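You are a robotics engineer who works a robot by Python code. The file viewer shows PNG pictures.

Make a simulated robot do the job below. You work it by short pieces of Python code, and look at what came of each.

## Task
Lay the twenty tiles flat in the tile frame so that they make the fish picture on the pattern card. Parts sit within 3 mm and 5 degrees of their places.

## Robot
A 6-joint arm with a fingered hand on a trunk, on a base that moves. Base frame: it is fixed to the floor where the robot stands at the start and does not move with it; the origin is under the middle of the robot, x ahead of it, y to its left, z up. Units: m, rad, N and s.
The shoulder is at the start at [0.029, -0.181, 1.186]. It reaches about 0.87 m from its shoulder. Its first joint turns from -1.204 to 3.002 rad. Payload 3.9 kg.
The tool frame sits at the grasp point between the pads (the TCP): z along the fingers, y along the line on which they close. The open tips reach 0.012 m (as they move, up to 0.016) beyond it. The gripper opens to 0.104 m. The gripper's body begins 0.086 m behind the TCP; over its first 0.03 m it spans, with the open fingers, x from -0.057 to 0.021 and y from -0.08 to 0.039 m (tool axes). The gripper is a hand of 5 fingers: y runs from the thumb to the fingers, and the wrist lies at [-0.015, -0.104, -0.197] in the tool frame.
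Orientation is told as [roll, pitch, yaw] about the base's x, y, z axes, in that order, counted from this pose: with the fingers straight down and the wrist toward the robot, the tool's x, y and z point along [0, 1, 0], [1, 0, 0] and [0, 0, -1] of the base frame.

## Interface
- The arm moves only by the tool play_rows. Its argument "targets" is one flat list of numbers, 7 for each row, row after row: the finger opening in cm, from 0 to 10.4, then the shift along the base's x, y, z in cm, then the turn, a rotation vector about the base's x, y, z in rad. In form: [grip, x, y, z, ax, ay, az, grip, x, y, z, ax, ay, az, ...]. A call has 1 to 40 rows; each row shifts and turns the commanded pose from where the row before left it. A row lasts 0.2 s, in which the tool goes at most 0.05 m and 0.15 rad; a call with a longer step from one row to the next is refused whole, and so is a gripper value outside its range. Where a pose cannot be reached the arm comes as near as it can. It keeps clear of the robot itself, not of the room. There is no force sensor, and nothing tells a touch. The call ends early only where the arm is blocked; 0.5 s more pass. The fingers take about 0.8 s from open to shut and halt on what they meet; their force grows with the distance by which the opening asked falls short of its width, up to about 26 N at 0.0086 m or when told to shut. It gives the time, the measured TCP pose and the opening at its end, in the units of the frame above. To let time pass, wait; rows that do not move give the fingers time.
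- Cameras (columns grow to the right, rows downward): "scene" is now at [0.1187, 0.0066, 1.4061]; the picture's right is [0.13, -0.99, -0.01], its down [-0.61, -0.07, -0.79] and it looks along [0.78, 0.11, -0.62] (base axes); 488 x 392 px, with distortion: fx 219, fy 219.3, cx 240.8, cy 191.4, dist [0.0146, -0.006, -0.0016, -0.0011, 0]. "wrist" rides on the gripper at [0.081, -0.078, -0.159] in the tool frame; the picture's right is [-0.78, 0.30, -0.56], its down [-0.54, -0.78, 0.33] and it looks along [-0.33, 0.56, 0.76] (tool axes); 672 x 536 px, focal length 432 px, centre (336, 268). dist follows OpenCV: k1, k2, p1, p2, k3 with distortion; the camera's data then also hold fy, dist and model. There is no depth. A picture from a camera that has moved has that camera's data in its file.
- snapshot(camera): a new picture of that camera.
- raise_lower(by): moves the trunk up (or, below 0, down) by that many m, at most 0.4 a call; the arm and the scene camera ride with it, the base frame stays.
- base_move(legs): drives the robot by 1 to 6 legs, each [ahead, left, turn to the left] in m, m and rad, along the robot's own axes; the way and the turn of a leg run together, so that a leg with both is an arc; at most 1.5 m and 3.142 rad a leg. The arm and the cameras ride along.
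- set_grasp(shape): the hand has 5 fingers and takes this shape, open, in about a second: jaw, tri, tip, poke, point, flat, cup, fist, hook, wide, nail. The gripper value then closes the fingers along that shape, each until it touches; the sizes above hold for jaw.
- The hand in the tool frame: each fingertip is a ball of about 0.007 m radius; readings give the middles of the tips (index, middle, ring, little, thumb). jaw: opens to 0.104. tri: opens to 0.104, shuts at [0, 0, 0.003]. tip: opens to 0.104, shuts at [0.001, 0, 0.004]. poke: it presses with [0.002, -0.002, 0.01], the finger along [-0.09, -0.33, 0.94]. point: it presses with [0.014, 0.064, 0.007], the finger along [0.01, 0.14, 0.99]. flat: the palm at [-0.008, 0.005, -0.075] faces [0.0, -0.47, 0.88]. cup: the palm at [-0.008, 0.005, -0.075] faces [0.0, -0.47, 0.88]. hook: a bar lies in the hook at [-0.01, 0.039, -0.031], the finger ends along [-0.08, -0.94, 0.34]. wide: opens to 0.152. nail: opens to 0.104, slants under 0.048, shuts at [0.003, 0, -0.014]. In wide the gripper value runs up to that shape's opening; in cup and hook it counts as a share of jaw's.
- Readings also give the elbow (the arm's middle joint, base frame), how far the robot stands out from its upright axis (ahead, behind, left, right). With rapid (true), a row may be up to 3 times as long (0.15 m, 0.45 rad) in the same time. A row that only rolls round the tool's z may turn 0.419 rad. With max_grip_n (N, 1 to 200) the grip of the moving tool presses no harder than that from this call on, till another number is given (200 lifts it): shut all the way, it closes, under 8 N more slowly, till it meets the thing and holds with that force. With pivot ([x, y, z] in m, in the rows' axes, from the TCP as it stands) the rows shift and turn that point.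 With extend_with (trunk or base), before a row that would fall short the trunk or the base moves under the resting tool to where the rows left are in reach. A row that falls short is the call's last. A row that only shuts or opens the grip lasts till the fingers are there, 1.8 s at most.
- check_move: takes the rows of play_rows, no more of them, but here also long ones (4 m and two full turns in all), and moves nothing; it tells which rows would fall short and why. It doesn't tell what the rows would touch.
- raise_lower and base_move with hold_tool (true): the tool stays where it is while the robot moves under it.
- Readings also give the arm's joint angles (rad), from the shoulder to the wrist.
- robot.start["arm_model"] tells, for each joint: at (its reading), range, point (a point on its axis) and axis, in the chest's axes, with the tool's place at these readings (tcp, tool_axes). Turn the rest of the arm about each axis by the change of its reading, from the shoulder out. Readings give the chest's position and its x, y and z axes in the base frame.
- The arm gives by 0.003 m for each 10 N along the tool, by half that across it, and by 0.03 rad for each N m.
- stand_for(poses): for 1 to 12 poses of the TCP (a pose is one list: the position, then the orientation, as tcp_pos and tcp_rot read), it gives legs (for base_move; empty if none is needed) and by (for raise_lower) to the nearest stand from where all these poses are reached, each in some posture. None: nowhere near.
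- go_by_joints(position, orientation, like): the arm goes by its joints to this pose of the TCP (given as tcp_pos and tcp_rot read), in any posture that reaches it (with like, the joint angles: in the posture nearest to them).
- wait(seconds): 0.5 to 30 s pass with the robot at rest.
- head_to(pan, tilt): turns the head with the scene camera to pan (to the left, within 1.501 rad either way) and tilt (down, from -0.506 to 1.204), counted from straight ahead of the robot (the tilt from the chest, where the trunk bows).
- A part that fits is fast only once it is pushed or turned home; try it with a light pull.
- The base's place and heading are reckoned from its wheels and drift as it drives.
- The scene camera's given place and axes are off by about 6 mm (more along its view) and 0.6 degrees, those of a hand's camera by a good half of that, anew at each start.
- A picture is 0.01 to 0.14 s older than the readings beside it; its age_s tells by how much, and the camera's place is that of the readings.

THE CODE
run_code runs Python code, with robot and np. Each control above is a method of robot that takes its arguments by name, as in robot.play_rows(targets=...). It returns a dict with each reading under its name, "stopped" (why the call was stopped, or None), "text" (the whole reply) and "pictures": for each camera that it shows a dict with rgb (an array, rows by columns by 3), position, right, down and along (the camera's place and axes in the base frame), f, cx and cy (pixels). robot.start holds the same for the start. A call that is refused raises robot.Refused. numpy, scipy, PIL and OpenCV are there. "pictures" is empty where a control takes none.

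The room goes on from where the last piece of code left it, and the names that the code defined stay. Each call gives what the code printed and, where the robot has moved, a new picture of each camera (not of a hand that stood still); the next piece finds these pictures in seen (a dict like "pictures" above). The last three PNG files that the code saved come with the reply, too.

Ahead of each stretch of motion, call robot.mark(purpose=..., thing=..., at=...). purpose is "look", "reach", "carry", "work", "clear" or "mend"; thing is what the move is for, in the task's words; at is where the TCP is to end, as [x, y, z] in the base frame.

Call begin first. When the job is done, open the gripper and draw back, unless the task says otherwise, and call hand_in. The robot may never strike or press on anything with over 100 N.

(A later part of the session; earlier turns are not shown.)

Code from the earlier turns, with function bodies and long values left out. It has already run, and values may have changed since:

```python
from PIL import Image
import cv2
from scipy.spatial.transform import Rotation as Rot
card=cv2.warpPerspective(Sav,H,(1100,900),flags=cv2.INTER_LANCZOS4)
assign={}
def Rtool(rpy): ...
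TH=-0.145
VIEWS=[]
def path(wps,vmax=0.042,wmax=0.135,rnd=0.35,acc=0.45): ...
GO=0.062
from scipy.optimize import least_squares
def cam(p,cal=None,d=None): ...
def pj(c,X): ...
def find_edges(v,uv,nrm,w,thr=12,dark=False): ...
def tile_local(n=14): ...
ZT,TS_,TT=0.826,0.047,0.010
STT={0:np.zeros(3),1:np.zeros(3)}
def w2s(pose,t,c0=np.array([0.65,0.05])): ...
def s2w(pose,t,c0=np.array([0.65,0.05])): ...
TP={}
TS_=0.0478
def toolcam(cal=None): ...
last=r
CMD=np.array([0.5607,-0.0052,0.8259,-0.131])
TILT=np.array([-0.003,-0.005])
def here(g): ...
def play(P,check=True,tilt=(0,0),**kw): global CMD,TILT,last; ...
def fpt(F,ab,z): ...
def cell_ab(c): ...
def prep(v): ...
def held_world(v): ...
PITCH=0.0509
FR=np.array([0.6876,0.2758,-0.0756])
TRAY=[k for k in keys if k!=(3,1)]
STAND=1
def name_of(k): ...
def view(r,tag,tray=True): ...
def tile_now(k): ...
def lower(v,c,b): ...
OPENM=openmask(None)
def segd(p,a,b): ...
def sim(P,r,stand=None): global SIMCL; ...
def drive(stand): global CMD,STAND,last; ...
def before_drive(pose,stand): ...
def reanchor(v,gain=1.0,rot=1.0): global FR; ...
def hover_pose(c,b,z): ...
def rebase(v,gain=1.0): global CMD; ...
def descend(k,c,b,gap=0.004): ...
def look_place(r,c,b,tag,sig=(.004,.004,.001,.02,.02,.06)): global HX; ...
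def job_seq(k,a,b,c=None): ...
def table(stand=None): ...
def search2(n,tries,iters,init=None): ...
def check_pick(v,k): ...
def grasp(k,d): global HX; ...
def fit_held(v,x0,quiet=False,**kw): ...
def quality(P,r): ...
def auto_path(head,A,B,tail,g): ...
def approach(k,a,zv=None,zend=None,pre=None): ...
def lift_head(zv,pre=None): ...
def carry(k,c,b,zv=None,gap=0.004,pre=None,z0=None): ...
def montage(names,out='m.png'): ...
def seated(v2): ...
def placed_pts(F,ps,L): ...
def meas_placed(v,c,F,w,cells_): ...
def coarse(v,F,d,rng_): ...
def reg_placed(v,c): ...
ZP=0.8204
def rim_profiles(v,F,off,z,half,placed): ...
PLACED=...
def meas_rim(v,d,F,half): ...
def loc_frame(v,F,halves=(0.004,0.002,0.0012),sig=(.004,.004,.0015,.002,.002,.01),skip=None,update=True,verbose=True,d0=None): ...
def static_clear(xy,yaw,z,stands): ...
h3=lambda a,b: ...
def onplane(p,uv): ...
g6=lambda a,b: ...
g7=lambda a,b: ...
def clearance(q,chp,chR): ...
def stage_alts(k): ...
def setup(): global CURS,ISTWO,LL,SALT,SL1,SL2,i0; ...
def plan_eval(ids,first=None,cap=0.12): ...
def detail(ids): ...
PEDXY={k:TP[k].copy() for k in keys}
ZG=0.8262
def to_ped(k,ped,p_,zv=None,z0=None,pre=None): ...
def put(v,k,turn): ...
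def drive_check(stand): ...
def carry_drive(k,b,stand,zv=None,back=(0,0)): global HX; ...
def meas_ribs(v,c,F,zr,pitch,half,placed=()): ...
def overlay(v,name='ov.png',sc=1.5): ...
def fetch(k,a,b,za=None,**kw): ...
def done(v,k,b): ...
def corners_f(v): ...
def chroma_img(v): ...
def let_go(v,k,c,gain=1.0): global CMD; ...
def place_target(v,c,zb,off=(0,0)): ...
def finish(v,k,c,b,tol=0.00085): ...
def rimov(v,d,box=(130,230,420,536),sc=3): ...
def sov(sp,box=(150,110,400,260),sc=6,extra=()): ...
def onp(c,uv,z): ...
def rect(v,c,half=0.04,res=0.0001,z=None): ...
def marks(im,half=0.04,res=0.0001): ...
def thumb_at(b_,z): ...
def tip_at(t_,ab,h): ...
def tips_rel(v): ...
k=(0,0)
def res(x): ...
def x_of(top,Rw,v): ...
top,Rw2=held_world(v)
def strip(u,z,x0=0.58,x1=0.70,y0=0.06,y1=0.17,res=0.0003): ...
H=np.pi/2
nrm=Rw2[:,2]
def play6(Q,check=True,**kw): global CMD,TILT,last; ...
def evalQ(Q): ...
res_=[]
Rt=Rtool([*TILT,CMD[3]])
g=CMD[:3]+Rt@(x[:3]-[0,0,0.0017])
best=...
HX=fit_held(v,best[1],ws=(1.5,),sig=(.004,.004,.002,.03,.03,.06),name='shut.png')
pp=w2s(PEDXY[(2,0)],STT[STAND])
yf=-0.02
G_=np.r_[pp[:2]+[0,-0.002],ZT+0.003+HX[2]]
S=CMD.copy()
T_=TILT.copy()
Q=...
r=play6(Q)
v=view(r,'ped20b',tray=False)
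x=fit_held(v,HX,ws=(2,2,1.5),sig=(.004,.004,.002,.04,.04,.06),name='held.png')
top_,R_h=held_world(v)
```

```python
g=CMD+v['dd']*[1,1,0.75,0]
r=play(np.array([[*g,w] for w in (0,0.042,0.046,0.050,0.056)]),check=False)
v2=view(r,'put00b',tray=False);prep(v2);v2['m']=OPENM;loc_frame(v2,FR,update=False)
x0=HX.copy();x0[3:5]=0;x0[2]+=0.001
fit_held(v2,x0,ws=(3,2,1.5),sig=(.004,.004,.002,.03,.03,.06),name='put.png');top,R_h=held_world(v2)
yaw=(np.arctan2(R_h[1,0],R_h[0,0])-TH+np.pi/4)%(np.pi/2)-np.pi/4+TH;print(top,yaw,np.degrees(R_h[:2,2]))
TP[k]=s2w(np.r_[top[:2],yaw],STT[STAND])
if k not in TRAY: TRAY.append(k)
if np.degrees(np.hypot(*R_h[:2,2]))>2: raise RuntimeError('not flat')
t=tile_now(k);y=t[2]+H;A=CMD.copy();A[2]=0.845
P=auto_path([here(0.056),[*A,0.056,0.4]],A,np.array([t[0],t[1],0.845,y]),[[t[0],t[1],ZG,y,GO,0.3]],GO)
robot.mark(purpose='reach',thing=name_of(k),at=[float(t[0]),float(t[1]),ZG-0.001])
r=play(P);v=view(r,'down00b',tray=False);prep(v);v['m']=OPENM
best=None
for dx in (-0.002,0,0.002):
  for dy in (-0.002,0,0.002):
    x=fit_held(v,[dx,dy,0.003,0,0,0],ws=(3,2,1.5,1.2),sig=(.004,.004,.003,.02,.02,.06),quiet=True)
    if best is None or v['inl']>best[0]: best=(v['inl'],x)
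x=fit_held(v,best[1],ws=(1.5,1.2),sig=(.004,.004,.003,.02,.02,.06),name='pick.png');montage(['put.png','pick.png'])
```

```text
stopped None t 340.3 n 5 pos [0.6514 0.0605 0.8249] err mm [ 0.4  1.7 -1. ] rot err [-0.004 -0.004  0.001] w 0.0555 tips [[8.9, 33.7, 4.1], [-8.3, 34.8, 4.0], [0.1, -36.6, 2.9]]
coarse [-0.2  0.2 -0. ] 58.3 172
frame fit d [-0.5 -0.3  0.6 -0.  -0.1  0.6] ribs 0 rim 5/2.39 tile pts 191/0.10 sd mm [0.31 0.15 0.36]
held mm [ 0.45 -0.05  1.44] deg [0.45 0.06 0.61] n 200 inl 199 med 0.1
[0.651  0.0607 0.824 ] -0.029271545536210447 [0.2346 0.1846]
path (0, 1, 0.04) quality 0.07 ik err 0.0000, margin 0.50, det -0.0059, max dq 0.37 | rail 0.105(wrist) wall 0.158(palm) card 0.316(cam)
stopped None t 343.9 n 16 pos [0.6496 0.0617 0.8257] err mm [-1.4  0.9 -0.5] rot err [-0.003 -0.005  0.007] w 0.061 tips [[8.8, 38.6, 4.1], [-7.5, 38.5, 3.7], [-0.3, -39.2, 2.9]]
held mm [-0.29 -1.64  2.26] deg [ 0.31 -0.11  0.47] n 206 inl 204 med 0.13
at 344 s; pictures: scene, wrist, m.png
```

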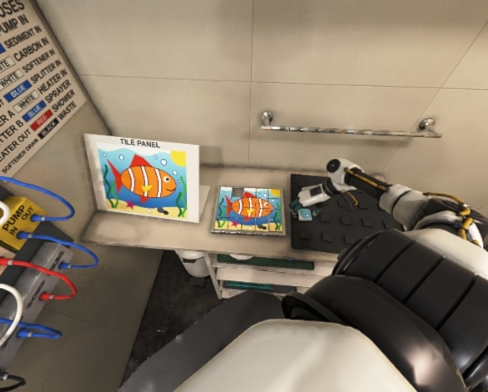

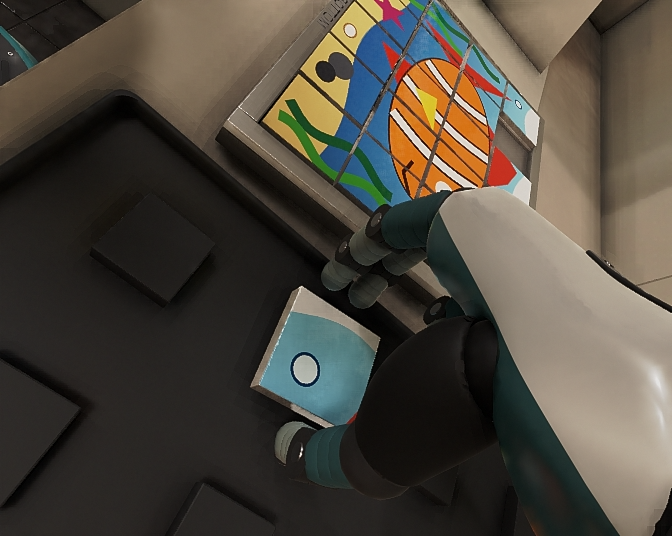

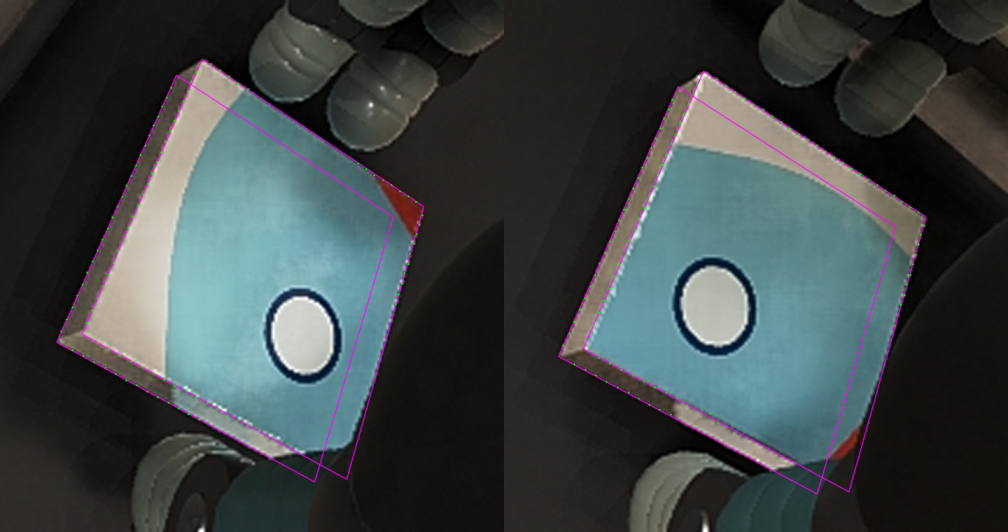

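```python
Rt=Rtool([0,0,CMD[3]]);d=np.r_[Rt@(x[:3]*[0.85,0.85,1]-[0,0,0.0016]),-x[5]]
v=grasp(k,d);montage(['shut.png'])
```

```text
stopped None t 345.2 n 2 pos [0.6517 0.06   0.8242] err mm [ 0.6  0.7 -1.4] rot err [-0.004 -0.005  0.006] w 0.0446 tips [[7.7, 29.3, 3.6], [-8.9, 29.7, 4.3], [-0.6, -30.1, 3.2]]
held mm [0.45 0.44 0.83] deg [ 0.45 -0.51 -0.07] n 161 inl 160 med 0.12
at 345 s; pictures: scene, wrist, m.png
```

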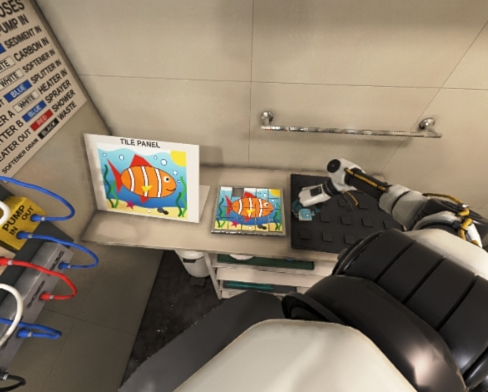

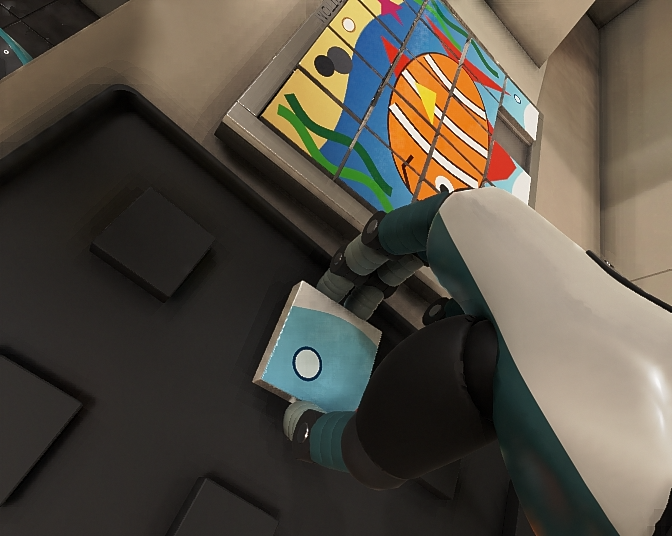

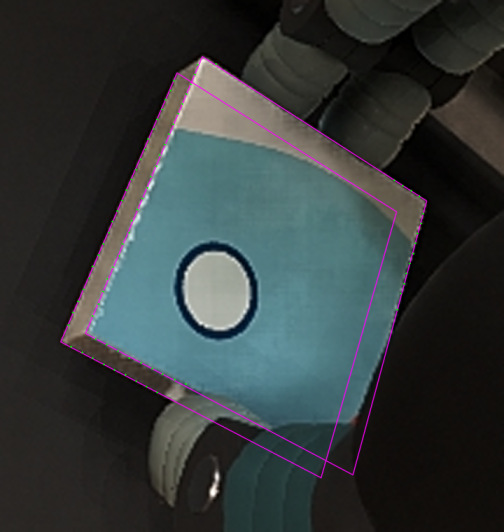

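```python
c=assign[k][0];b=0
v=carry(k,c,b,zv=0.848,z0=0.851,gap=0.0055);montage(['held.png']);overlay(v);print((corners_f(v)-np.r_[cell_ab(c)*PITCH,ZP]).round(4)*1000)
```

```text
path (0, 1, 0) quality 0.21 ik err 0.0000, margin 0.44, det -0.0118, max dq 0.25 | rail 0.105(wrist) wall 0.102(knuckle) card 0.031(cam)
stopped None t 349.0 n 17 pos [0.7666 0.3222 0.8335] err mm [ 1.1  2.  -1.7] rot err [-0.003 -0.004  0.007] w 0.0435 tips [[9.0, 28.3, 4.1], [-8.9, 29.7, 4.3], [-0.6, -30.1, 3.2]]
held mm [ 0.08 -0.1   1.03] deg [ 1.05  0.84 -0.16] n 158 inl 151 med 0.22
coarse [-0.2 -0.6 -0. ] 56.2 145
frame fit d [-0.3 -0.3  0.5  0.9 -0.3 -1.6] ribs 0 rim 3/0.07 tile pts 176/0.14 sd mm [0.12 0.1  0.17]
correction mm [-0.58 -1.49 -1.48] yaw -0.0075 true-cmd [ 0.7  1.7 -1.2]
[[ 23.9  25.5  12.5]
 [ 23.7  25.6   4. ]
 [ 24.2 -22.5  11.9]
 [ 24.1 -22.4   3.4]
 [-23.8 -22.8  12.6]
 [-23.9 -22.7   4.1]
 [-24.1  25.2  13.2]
 [-24.2  25.3   4.7]]
at 349 s; pictures: scene, wrist, m.png, ov.png
```

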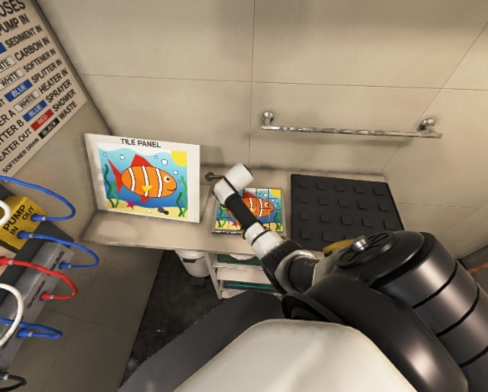

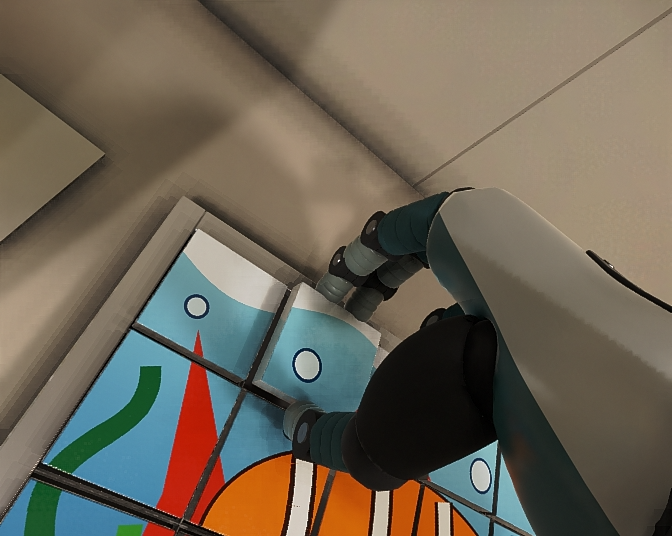

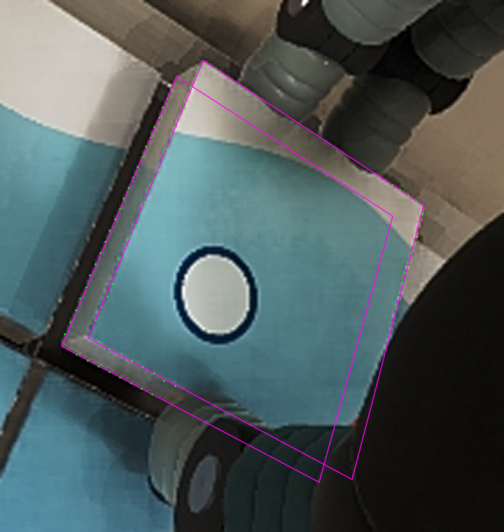

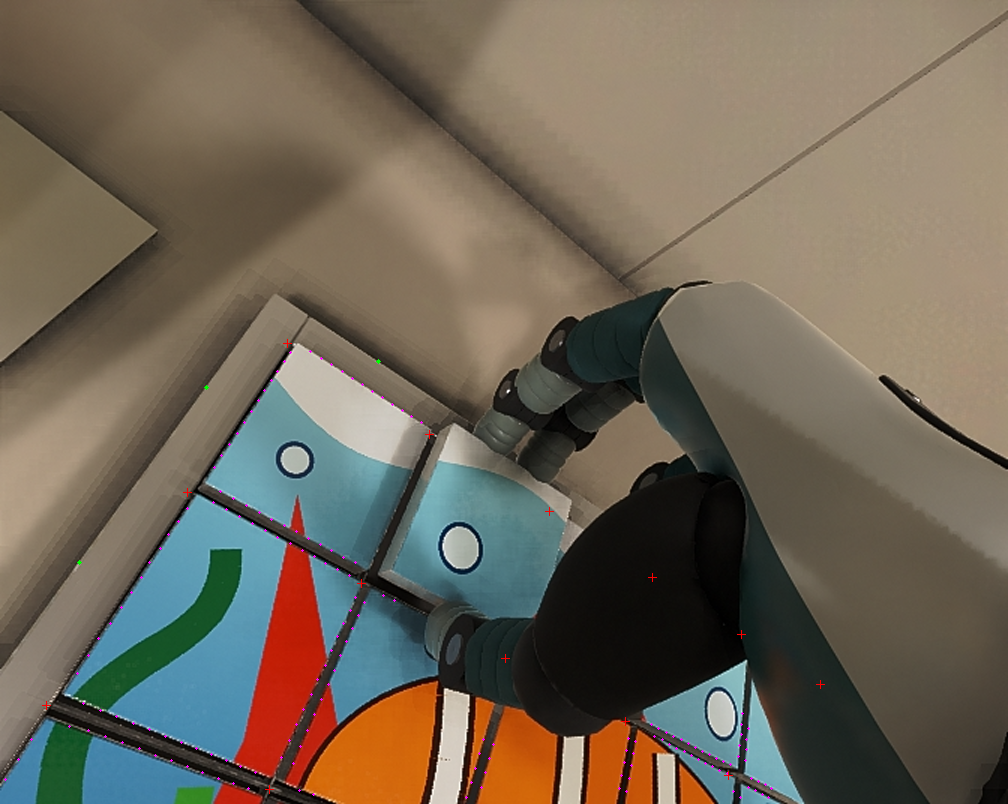

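```python
ADJ=np.array([0.0003,-0.0002,0.0002,0])
v['g']=v['g']+ADJ;v=lower(v,c,b);v['g']=v['g']+ADJ;e=v['g']-CMD;print((e*1000).round(2))
if np.abs(e[:2]).max()<0.0007 and abs(e[3])<0.016:
    v2=let_go(v,k,c,gain=0.5);seated(v2);Image.fromarray(marks(rect(v2,c))).save('ov.png')
montage(['held.png'])
```

```text
stopped None t 350.1 n 1 pos [0.7663 0.3205 0.833 ] err mm [ 1.1  2.  -0.9] rot err [-0.003 -0.003  0.005] w 0.0435 tips [[9.0, 28.3, 4.1], [-8.9, 29.7, 4.3], [-0.6, -30.1, 3.2]]
held mm [ 0.11 -0.2   0.97] deg [ 0.91  0.96 -0.27] n 158 inl 151 med 0.21
coarse [-0.6 -0.6 -0. ] 57.3 144
frame fit d [-0.4 -0.5 -0.3  0.2  0.  -1. ] ribs 0 rim 3/0.09 tile pts 187/0.15 sd mm [0.12 0.1  0.16]
correction mm [-0.09  0.29 -0.23] yaw -0.0006 true-cmd [ 0.6  1.5 -1.2]
[ 0.21  0.09 -0.03 -0.61]
stopped None t 352.1 n 5 pos [0.7665 0.3203 0.8331] err mm [ 1.2  1.7 -0.8] rot err [-0.003 -0.003  0.006] w 0.0551 tips [[8.8, 35.1, 3.8], [-8.9, 34.2, 4.1], [0.2, -35.9, 2.9]]
coarse [-0.6 -0.6 -0. ] 58.1 138
frame fit d [-0.5 -0.5 -0.1  0.5 -0.1 -1. ] ribs 0 rim 3/0.07 tile pts 168/0.11 sd mm [0.12 0.1  0.17]
held mm [ 0.39  0.57 13.32] deg [-0.08 -0.05 -0.67] n 166 inl 166 med 0.1
placed (0, 1) off mm [ 0.35 -0.14] yaw deg 0.43 top z 0.8196 tilt deg [-0.26  0.21]
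SEATED
at 352 s; pictures: scene, wrist, ov.png, m.png
```

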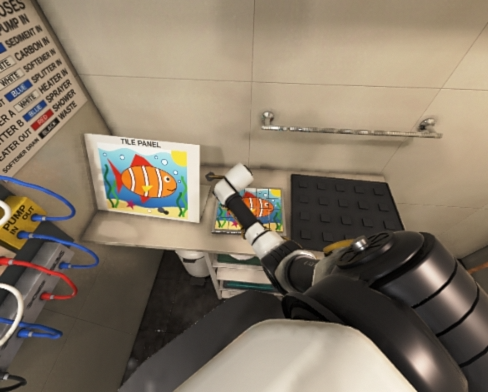

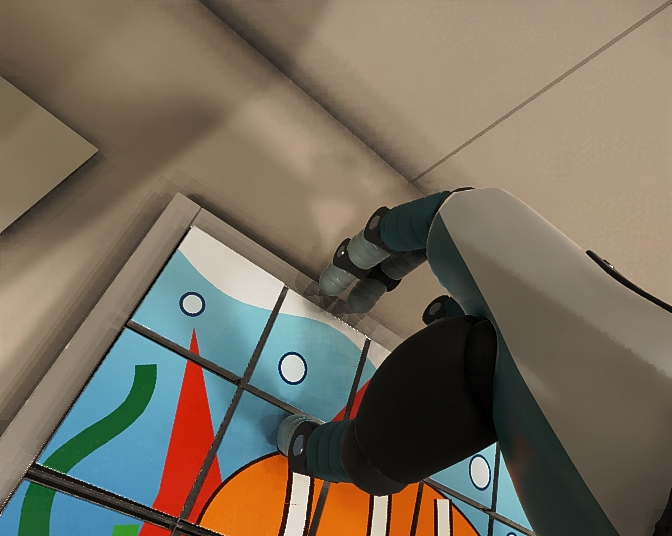

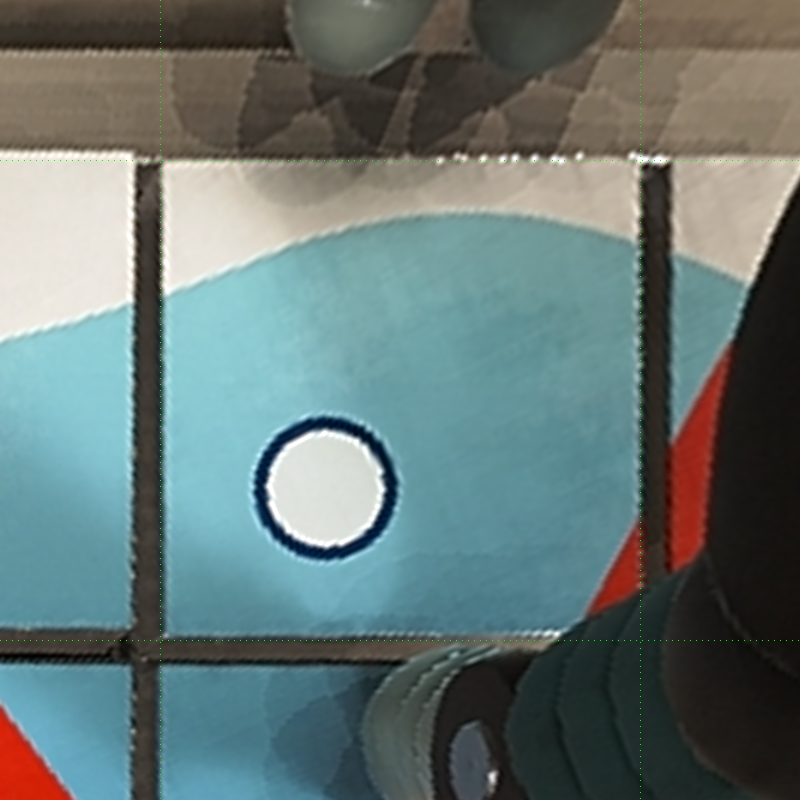

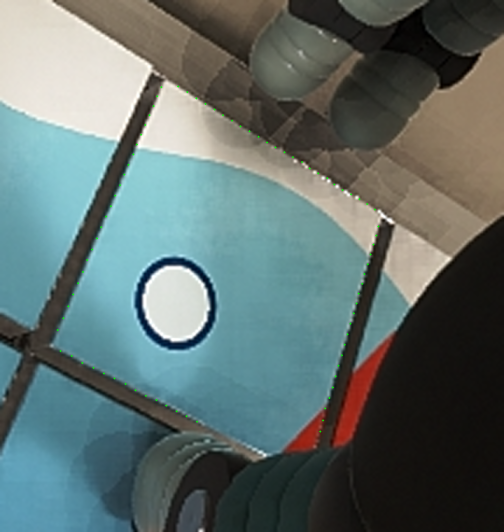

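```python
AB=np.array([[a,b_] for a in np.linspace(-2,2,9) for b_ in np.linspace(-2.5,2.5,11)])*PITCH;XW=fpt(FR,AB,ZP)
tc=toolcam();M=cv2.dilate(OPENM,np.ones((5,5),np.uint8));res_=[]
for z in (0.90,0.93,0.96):
  for yaw in (-0.07,0.2,0.5):
    Rt=Rtool([0,0,yaw])
    for x_ in np.arange(0.52,0.76,0.015):
      for y_ in np.arange(0.05,0.30,0.015):
        u=pj(tc,(XW-[x_,y_,z])@Rt);ins=(u[:,0]>3)&(u[:,0]<668)&(u[:,1]>3)&(u[:,1]<532)
        ok=ins.copy();ok[ins]=M[u[ins,1].astype(int),u[ins,0].astype(int)]==0
        res_.append((ok.sum(),z,yaw,round(x_,3),round(y_,3)))
for z in (0.90,0.93,0.96):
  for yaw in (-0.07,0.2,0.5): print(sorted([r_ for r_ in res_ if r_[1]==z and r_[2]==yaw],reverse=True)[:3])
```

```text
[(np.int64(81), 0.9, -0.07, np.float64(0.565), np.float64(0.215)), (np.int64(79), 0.9, -0.07, np.float64(0.565), np.float64(0.23)), (np.int64(79), 0.9, -0.07, np.float64(0.55), np.float64(0.23))]
[(np.int64(80), 0.9, 0.2, np.float64(0.61), np.float64(0.2)), (np.int64(80), 0.9, 0.2, np.float64(0.595), np.float64(0.185)), (np.int64(80), 0.9, 0.2, np.float64(0.58), np.float64(0.185))]
[(np.int64(85), 0.9, 0.5, np.float64(0.61), np.float64(0.17)), (np.int64(84), 0.9, 0.5, np.float64(0.64), np.float64(0.185)), (np.int64(84), 0.9, 0.5, np.float64(0.64), np.float64(0.17))]
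[(np.int64(86), 0.93, -0.07, np.float64(0.55), np.float64(0.23)), (np.int64(86), 0.93, -0.07, np.float64(0.55), np.float64(0.215)), (np.int64(86), 0.93, -0.07, np.float64(0.55), np.float64(0.2))]
[(np.int64(86), 0.93, 0.2, np.float64(0.58), np.float64(0.185)), (np.int64(86), 0.93, 0.2, np.float64(0.565), np.float64(0.185)), (np.int64(86), 0.93, 0.2, np.float64(0.565), np.float64(0.17))]
[(np.int64(89), 0.93, 0.5, np.float64(0.61), np.float64(0.14)), (np.int64(89), 0.93, 0.5, np.float64(0.595), np.float64(0.14)), (np.int64(88), 0.93, 0.5, np.float64(0.625), np.float64(0.185))]
[(np.int64(92), 0.96, -0.07, np.float64(0.52), np.float64(0.215)), (np.int64(92), 0.96, -0.07, np.float64(0.52), np.float64(0.2)), (np.int64(91), 0.96, -0.07, np.float64(0.535), np.float64(0.215))]
[(np.int64(93), 0.96, 0.2, np.float64(0.52), np.float64(0.17)), (np.int64(92), 0.96, 0.2, np.float64(0.565), np.float64(0.17)), (np.int64(92), 0.96, 0.2, np.float64(0.55), np.float64(0.17))]
[(np.int64(95), 0.96, 0.5, np.float64(0.58), np.float64(0.11)), (np.int64(94), 0.96, 0.5, np.float64(0.565), np.float64(0.11)), (np.int64(94), 0.96, 0.5, np.float64(0.55), np.float64(0.11))]
at 352 s; pictures: none, as the robot has not moved
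```

```python
A=CMD.copy();A[2]=0.855;B=np.array([0.575,0.115,0.96,0.45])
P=auto_path([here(0.056),[*A,0.056,0.4]],A,B,[],GO)
robot.mark(purpose='clear',thing='tile frame',at=[float(a) for a in B[:3]])
r=play(P);vf=view(r,'final',tray=False);prep(vf);vf['m']=OPENM;loc_frame(vf,FR,update=False)
def mosaic(v,res=0.0003):
    c_=cam(v['p'],d=v['d']);A_,B_=np.meshgrid(np.arange(0.118,-0.118,-res),np.arange(0.143,-0.143,-res),indexing='ij')
    uv=pj(c_,fpt(FR,np.c_[A_.ravel(),B_.ravel()],ZP)).reshape(*A_.shape,2).astype(np.float32);return cv2.remap(v['p']['rgb'],uv[...,0],uv[...,1],cv2.INTER_CUBIC)
m_=mosaic(vf);cd=np.array(card);cd=cv2.resize(cd.astype(np.uint8),(int(m_.shape[0]*cd.shape[1]/cd.shape[0]),m_.shape[0]))
Image.fromarray(np.hstack([m_,cd])).save('ov.png')
```

```text
path (0, 1, 0) quality -1.00 ik err 0.1096, margin 0.20, det 0.0019, max dq 0.60 | rail 0.110(palm) wall 0.101(knuckle) card 0.033(cam)
Traceback (most recent call last):
  File "code145", line 2, in <module>
    P=auto_path([here(0.056),[*A,0.056,0.4]],A,B,[],GO)
  File "code61", line 22, in auto_path
    if best[1]<0.0: raise RuntimeError('no good path')
                    ^^^^^^^^^^^^^^^^^^^^^^^^^^^^^^^^^^
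RuntimeError: no good path
at 352 s; pictures: none, as the robot has not moved
```

```python
good=[]
for n_,z,yaw,x_,y_ in sorted(res_,reverse=True)[:260]:
    B=np.array([x_,y_,z,yaw]);P=path([here(0.056),[*A,0.056,0.4],[*B,GO,1]]);qv=quality(P,last)
    if qv>0.08: good.append((n_,round(qv,2),B))
    if len(good)>7: break
print(good)
```

```text
[(np.int64(91), np.float64(0.09), array([ 0.535,  0.215,  0.96 , -0.07 ])), (np.int64(90), np.float64(0.09), array([ 0.55,  0.2 ,  0.96, -0.07])), (np.int64(88), np.float64(0.14), array([ 0.565,  0.215,  0.96 , -0.07 ])), (np.int64(88), np.float64(0.12), array([ 0.55 ,  0.215,  0.96 , -0.07 ])), (np.int64(88), np.float64(0.11), array([ 0.535,  0.23 ,  0.96 , -0.07 ])), (np.int64(87), np.float64(0.09), array([0.61 , 0.215, 0.96 , 0.2  ])), (np.int64(87), np.float64(0.11), array([ 0.58,  0.2 ,  0.96, -0.07])), (np.int64(87), np.float64(0.1), array([ 0.565,  0.2  ,  0.96 , -0.07 ]))]
at 352 s; pictures: none, as the robot has not moved
```

```python
B=np.array([0.55,0.215,0.96,-0.07]);P=path([here(0.056),[*A,0.056,0.4],[*B,GO,1]]);print(sim(P,last))
robot.mark(purpose='clear',thing='tile frame',at=[float(a) for a in B[:3]])
r=play(P);vf=view(r,'final',tray=False);prep(vf);vf['m']=OPENM;loc_frame(vf,FR,update=False)
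def mosaic(v,res=0.0003):
    c_=cam(v['p'],d=v['d']);A_,B_=np.meshgrid(np.arange(0.118,-0.118,-res),np.arange(0.143,-0.143,-res),indexing='ij')
    uv=pj(c_,fpt(FR,np.c_[A_.ravel(),B_.ravel()],ZP)).reshape(*A_.shape,2).astype(np.float32);return cv2.remap(v['p']['rgb'],uv[...,0],uv[...,1],cv2.INTER_CUBIC)
m_=mosaic(vf);cd=np.array(card);cd=cv2.resize(cd.astype(np.uint8),(int(m_.shape[0]*cd.shape[1]/cd.shape[0]),m_.shape[0]))
Image.fromarray(np.hstack([m_,cd])).save('ov.png')
```

```text
ik err 0.0000, margin 0.12, det -0.0080, max dq 0.20 | rail 0.114(palm) wall 0.101(knuckle) card 0.033(cam)
stopped None t 355.1 n 9 pos [0.5506 0.2156 0.961 ] err mm [0.6 0.6 1. ] rot err [ 0.001 -0.009 -0.   ] w 0.061 tips [[8.1, 37.4, 3.4], [-9.1, 37.8, 4.2], [0.4, -38.0, 3.0]]
coarse [-0.6  0.2 -0. ] 54.6 871
frame fit d [ 0.1  0.5 -0.7  0.6  0.  -2.2] ribs 0 rim 10/0.22 tile pts 877/0.10 sd mm [0.17 0.27 0.3 ]
at 355 s; pictures: scene, wrist, ov.png
```

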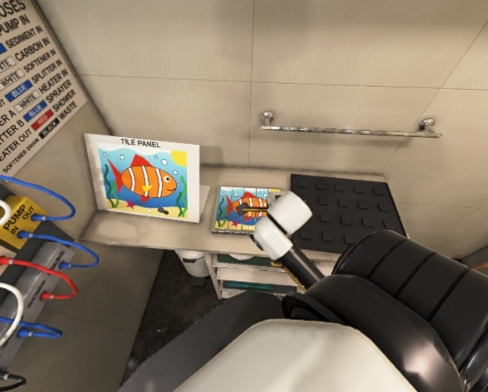

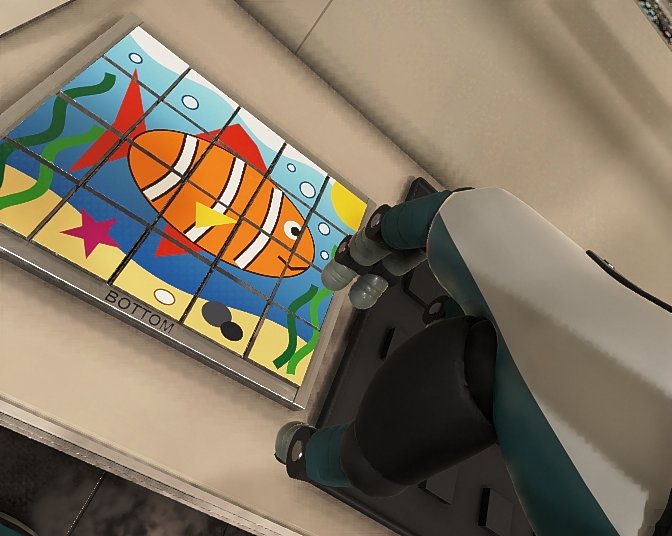

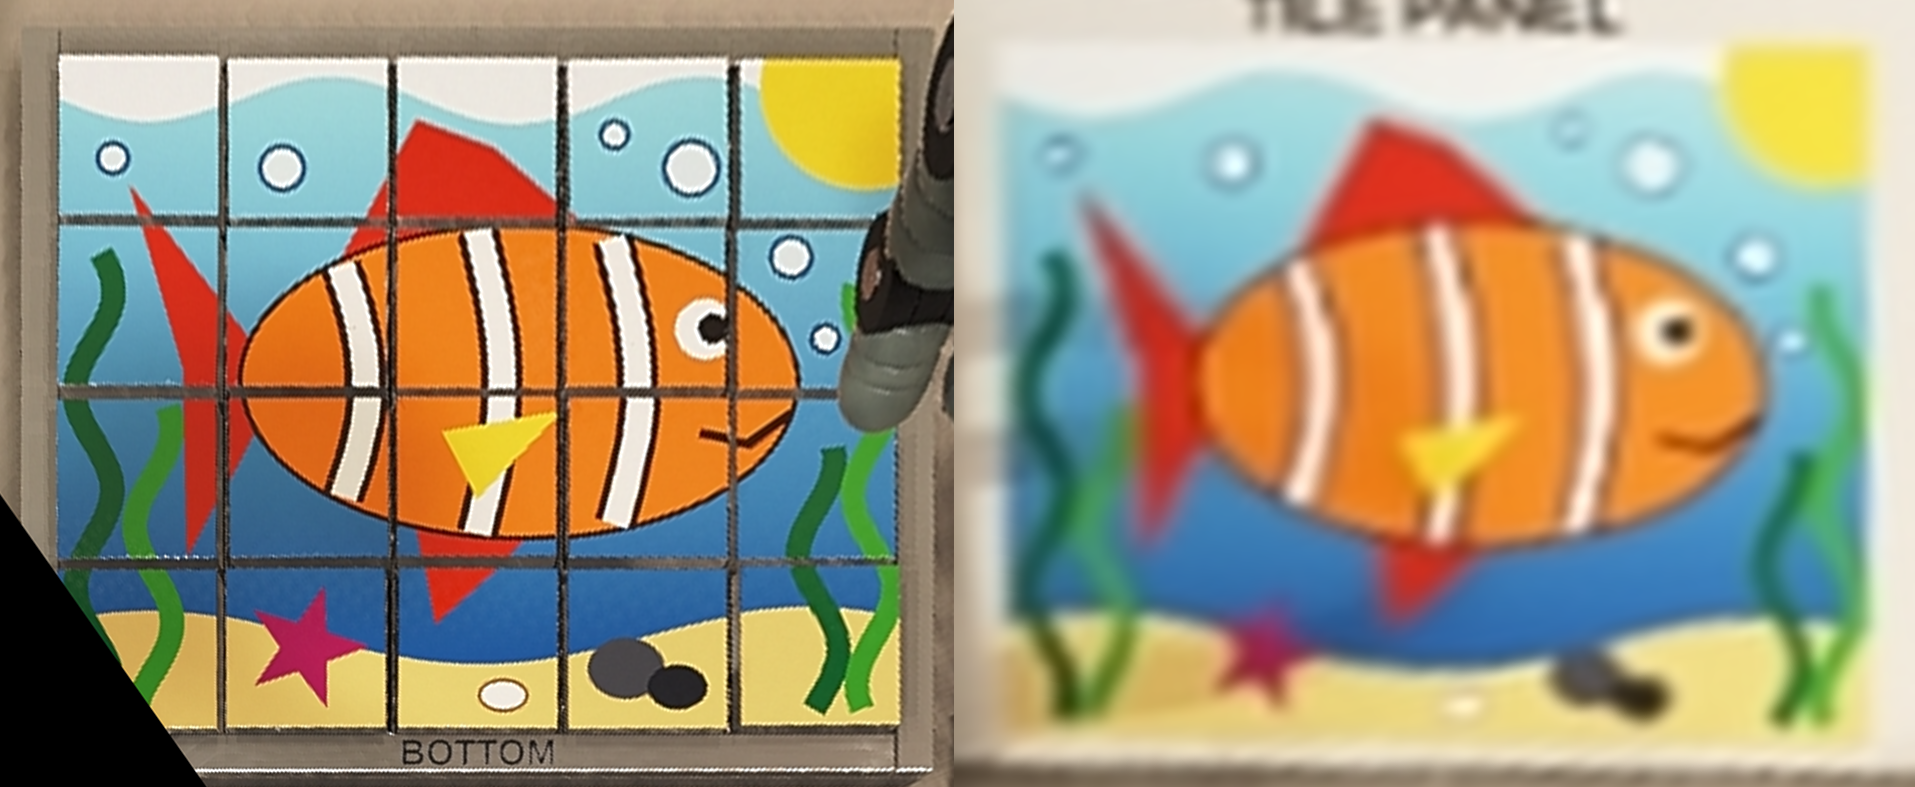

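```python
i0=max(i for i,u in enumerate(VIEWS) if u['tag']=='mend30b')
use=[u for u in VIEWS[i0:] if u['tag'] in ('final','down00b','slip','ped20b','rel01','rel00','lean')];print([u['tag'] for u in use])
for u in use:
    prep(u);u['m']=OPENM;u.pop('held',None)
    late=[cc for cc in ((0,1),) if u['tag'] not in ('final','rel01')];sv={cc:PLACED.pop(cc) for cc in late}
    loc_frame(u,FR,update=False,verbose=False);PLACED.update(sv);u['absent']=late
TLh,TNh=tile_local(40)
def fit6(cc):
    ps=PLACED[cc];x=np.r_[ps[:2],0,0,0,ps[2]];x0=x.copy()
    def pts(x,L):
        X=np.c_[L*TS_/2,np.zeros(len(L))]@Rot.from_rotvec(x[3:]).as_matrix().T+x[:3];W=fpt(FR,X[:,:2],ZP);W[:,2]+=X[:,2];return W
    for w in (3,2,1.5):
        O=[]
        for u in use:
            if cc in u['absent']: continue
            c_=cam(u['p'],d=u['d']);X=pts(x,TLh)
            if ((X-c_['position'])@c_['R'][2]).min()<0.05: continue
            uv=pj(c_,X);tg=pj(c_,pts(x,TLh+0.02*np.c_[-TNh[:,1],TNh[:,0]]))-uv;n=np.c_[tg[:,1],-tg[:,0]];n/=np.linalg.norm(n,axis=1)[:,None]
            n*=np.sign(((pj(c_,pts(x,TLh+0.02*TNh))-uv)*n).sum(1))[:,None];e,ok=find_edges(u,uv,n,w,thr=10)
            if ok.sum()>8: O.append((c_,TLh[ok],e[ok],n[ok]))
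        f=lambda x:np.concatenate([((pj(c_,pts(x,L))-e)*n).sum(1) for c_,L,e,n in O])
        def g(x):
            e=f(x);sc=max(0.4,w/3);return np.r_[np.sign(e)*np.sqrt(np.log1p((e/sc)**2))*sc,(x-x0)/[.01,.01,.01,.2,.2,.2]]
        x=least_squares(g,x,x_scale=[1e-3]*3+[2e-2]*3).x
    return x,len(O),len(f(x)),np.median(abs(f(x)))
for cc in sorted(PLACED):
    x,nv,n_,md=fit6(cc);print(cc,'off mm',((x[:2]-cell_ab(cc)*PITCH)*1000).round(1),'dz',round(x[2]*1000,1),'tilt',np.degrees(x[3:5]).round(1),'yaw',round(np.degrees(x[5]),1),'views',nv,n_,round(md,2))
Image.fromarray(np.hstack([mosaic([u for u in use if u['tag']=='down00b'][0]),mosaic([u for u in use if u['tag']=='slip'][0])])).save('ov.png')
```

```text
['rel00', 'slip', 'lean', 'ped20b', 'down00b', 'rel01', 'final']
(0, 0) off mm [ 1.3 -0.3] dz -0.2 tilt [-0.  -0.1] yaw -0.3 views 5 707 0.14
(0, 1) off mm [ 0.4 -0.2] dz -0.1 tilt [ 0.2 -0. ] yaw 0.4 views 2 301 0.12
(0, 2) off mm [0.4 0.1] dz 0.2 tilt [-0.  0.] yaw -0.3 views 3 299 0.1
(0, 3) off mm [ 0.3 -0.5] dz -0.1 tilt [-0.2 -0.1] yaw 0.7 views 4 312 0.09
(0, 4) off mm [ 0.2 -1.1] dz -0.0 tilt [ 0.1 -0.1] yaw 0.1 views 4 453 0.11
(1, 0) off mm [0.9 0.1] dz 0.0 tilt [-0.2  0. ] yaw -0.6 views 5 791 0.17
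(1, 1) off mm [0.6 0.2] dz -0.0 tilt [-0.   0.1] yaw -0.1 views 5 631 0.16
(1, 2) off mm [0.  0.3] dz -0.0 tilt [-0.2  0.4] yaw -0.0 views 5 415 0.18
(1, 3) off mm [0.4 0.3] dz 0.1 tilt [-0.1  0.2] yaw 0.0 views 5 434 0.12
(1, 4) off mm [ 0.1 -0.1] dz -0.0 tilt [-0.1  0.2] yaw 0.3 views 4 420 0.12
(2, 0) off mm [0.  0.4] dz -0.1 tilt [-0.2  0. ] yaw 0.1 views 5 649 0.22
(2, 1) off mm [ 0.3 -0.6] dz 0.0 tilt [-0.1  0.2] yaw 0.4 views 4 530 0.11
(2, 2) off mm [0.7 0.1] dz -0.1 tilt [-0.1  0. ] yaw 0.2 views 3 440 0.12
(2, 3) off mm [ 0.2 -0.6] dz 0.0 tilt [0.1 0.1] yaw -0.1 views 5 483 0.15
(2, 4) off mm [-0.2  0.1] dz 0.0 tilt [-0.2  0.2] yaw 0.1 views 5 556 0.18
(3, 0) off mm [-0.3  0.3] dz -0.1 tilt [-0.4 -0.3] yaw 0.2 views 4 328 0.14
(3, 1) off mm [0.  0.3] dz 0.0 tilt [-0.2 -0.1] yaw 0.0 views 3 412 0.18
(3, 2) off mm [ 0.  -0.3] dz 0.1 tilt [-0.1 -0.2] yaw -0.4 views 3 479 0.12
(3, 3) off mm [-0.3 -0.2] dz 0.1 tilt [-0.1  0.1] yaw 0.3 views 4 482 0.13
(3, 4) off mm [ 0.7 -1.1] dz 0.0 tilt [0.1 0.2] yaw 0.3 views 5 624 0.17
at 355 s; pictures: ov.png
```

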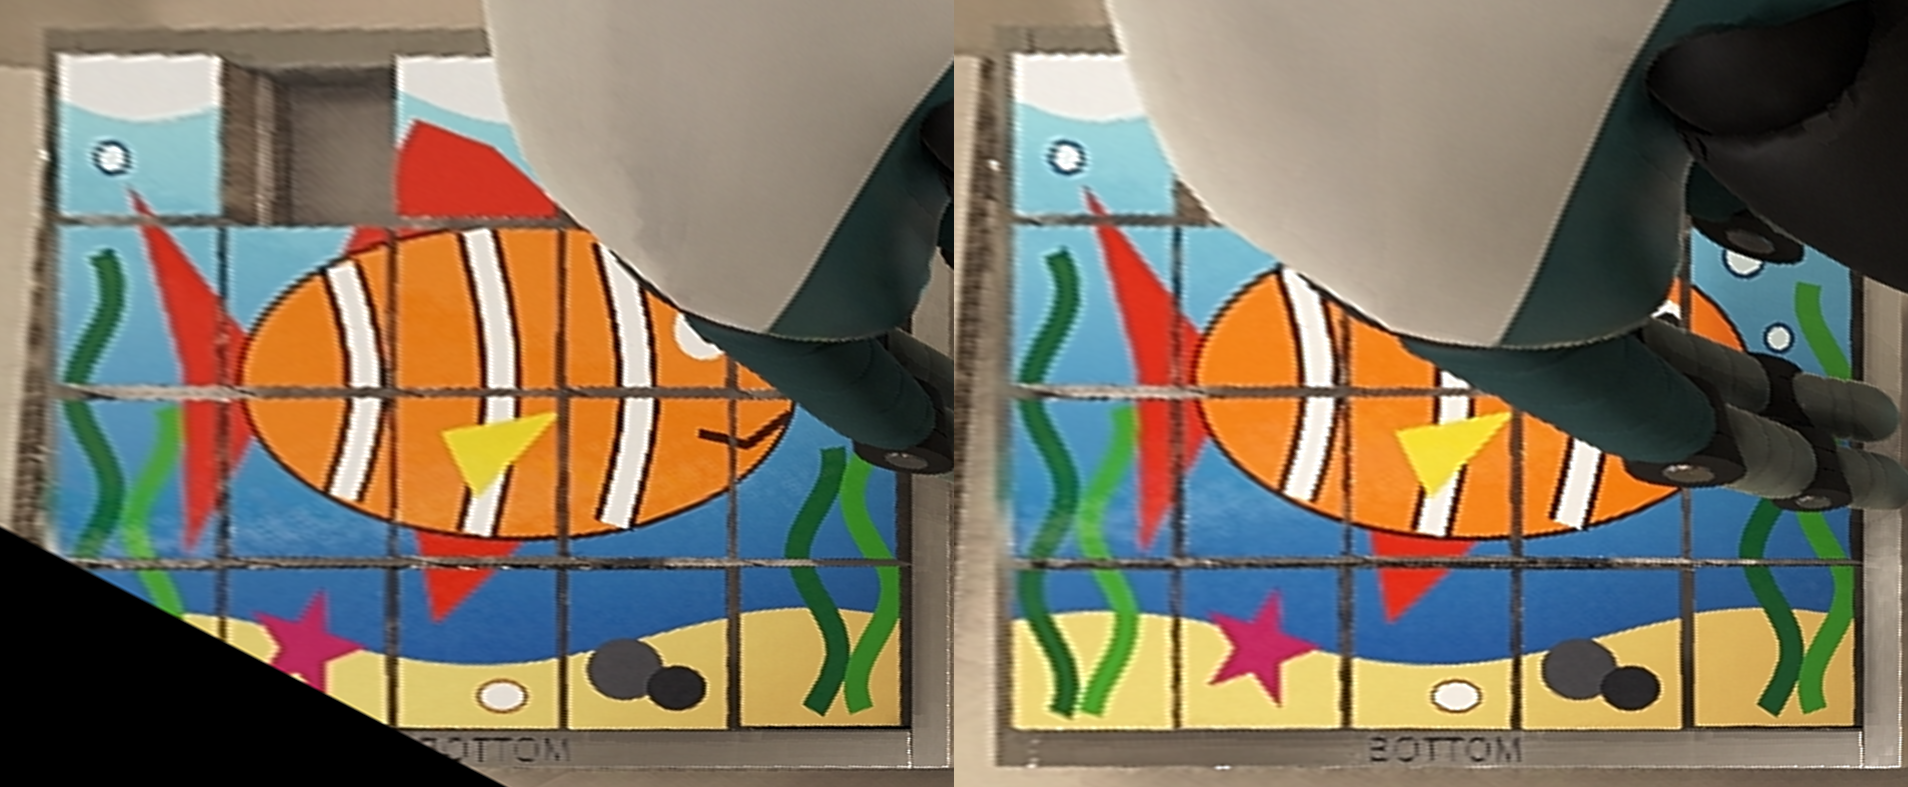

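Request:
hand_in()

```text
Handed in.
```

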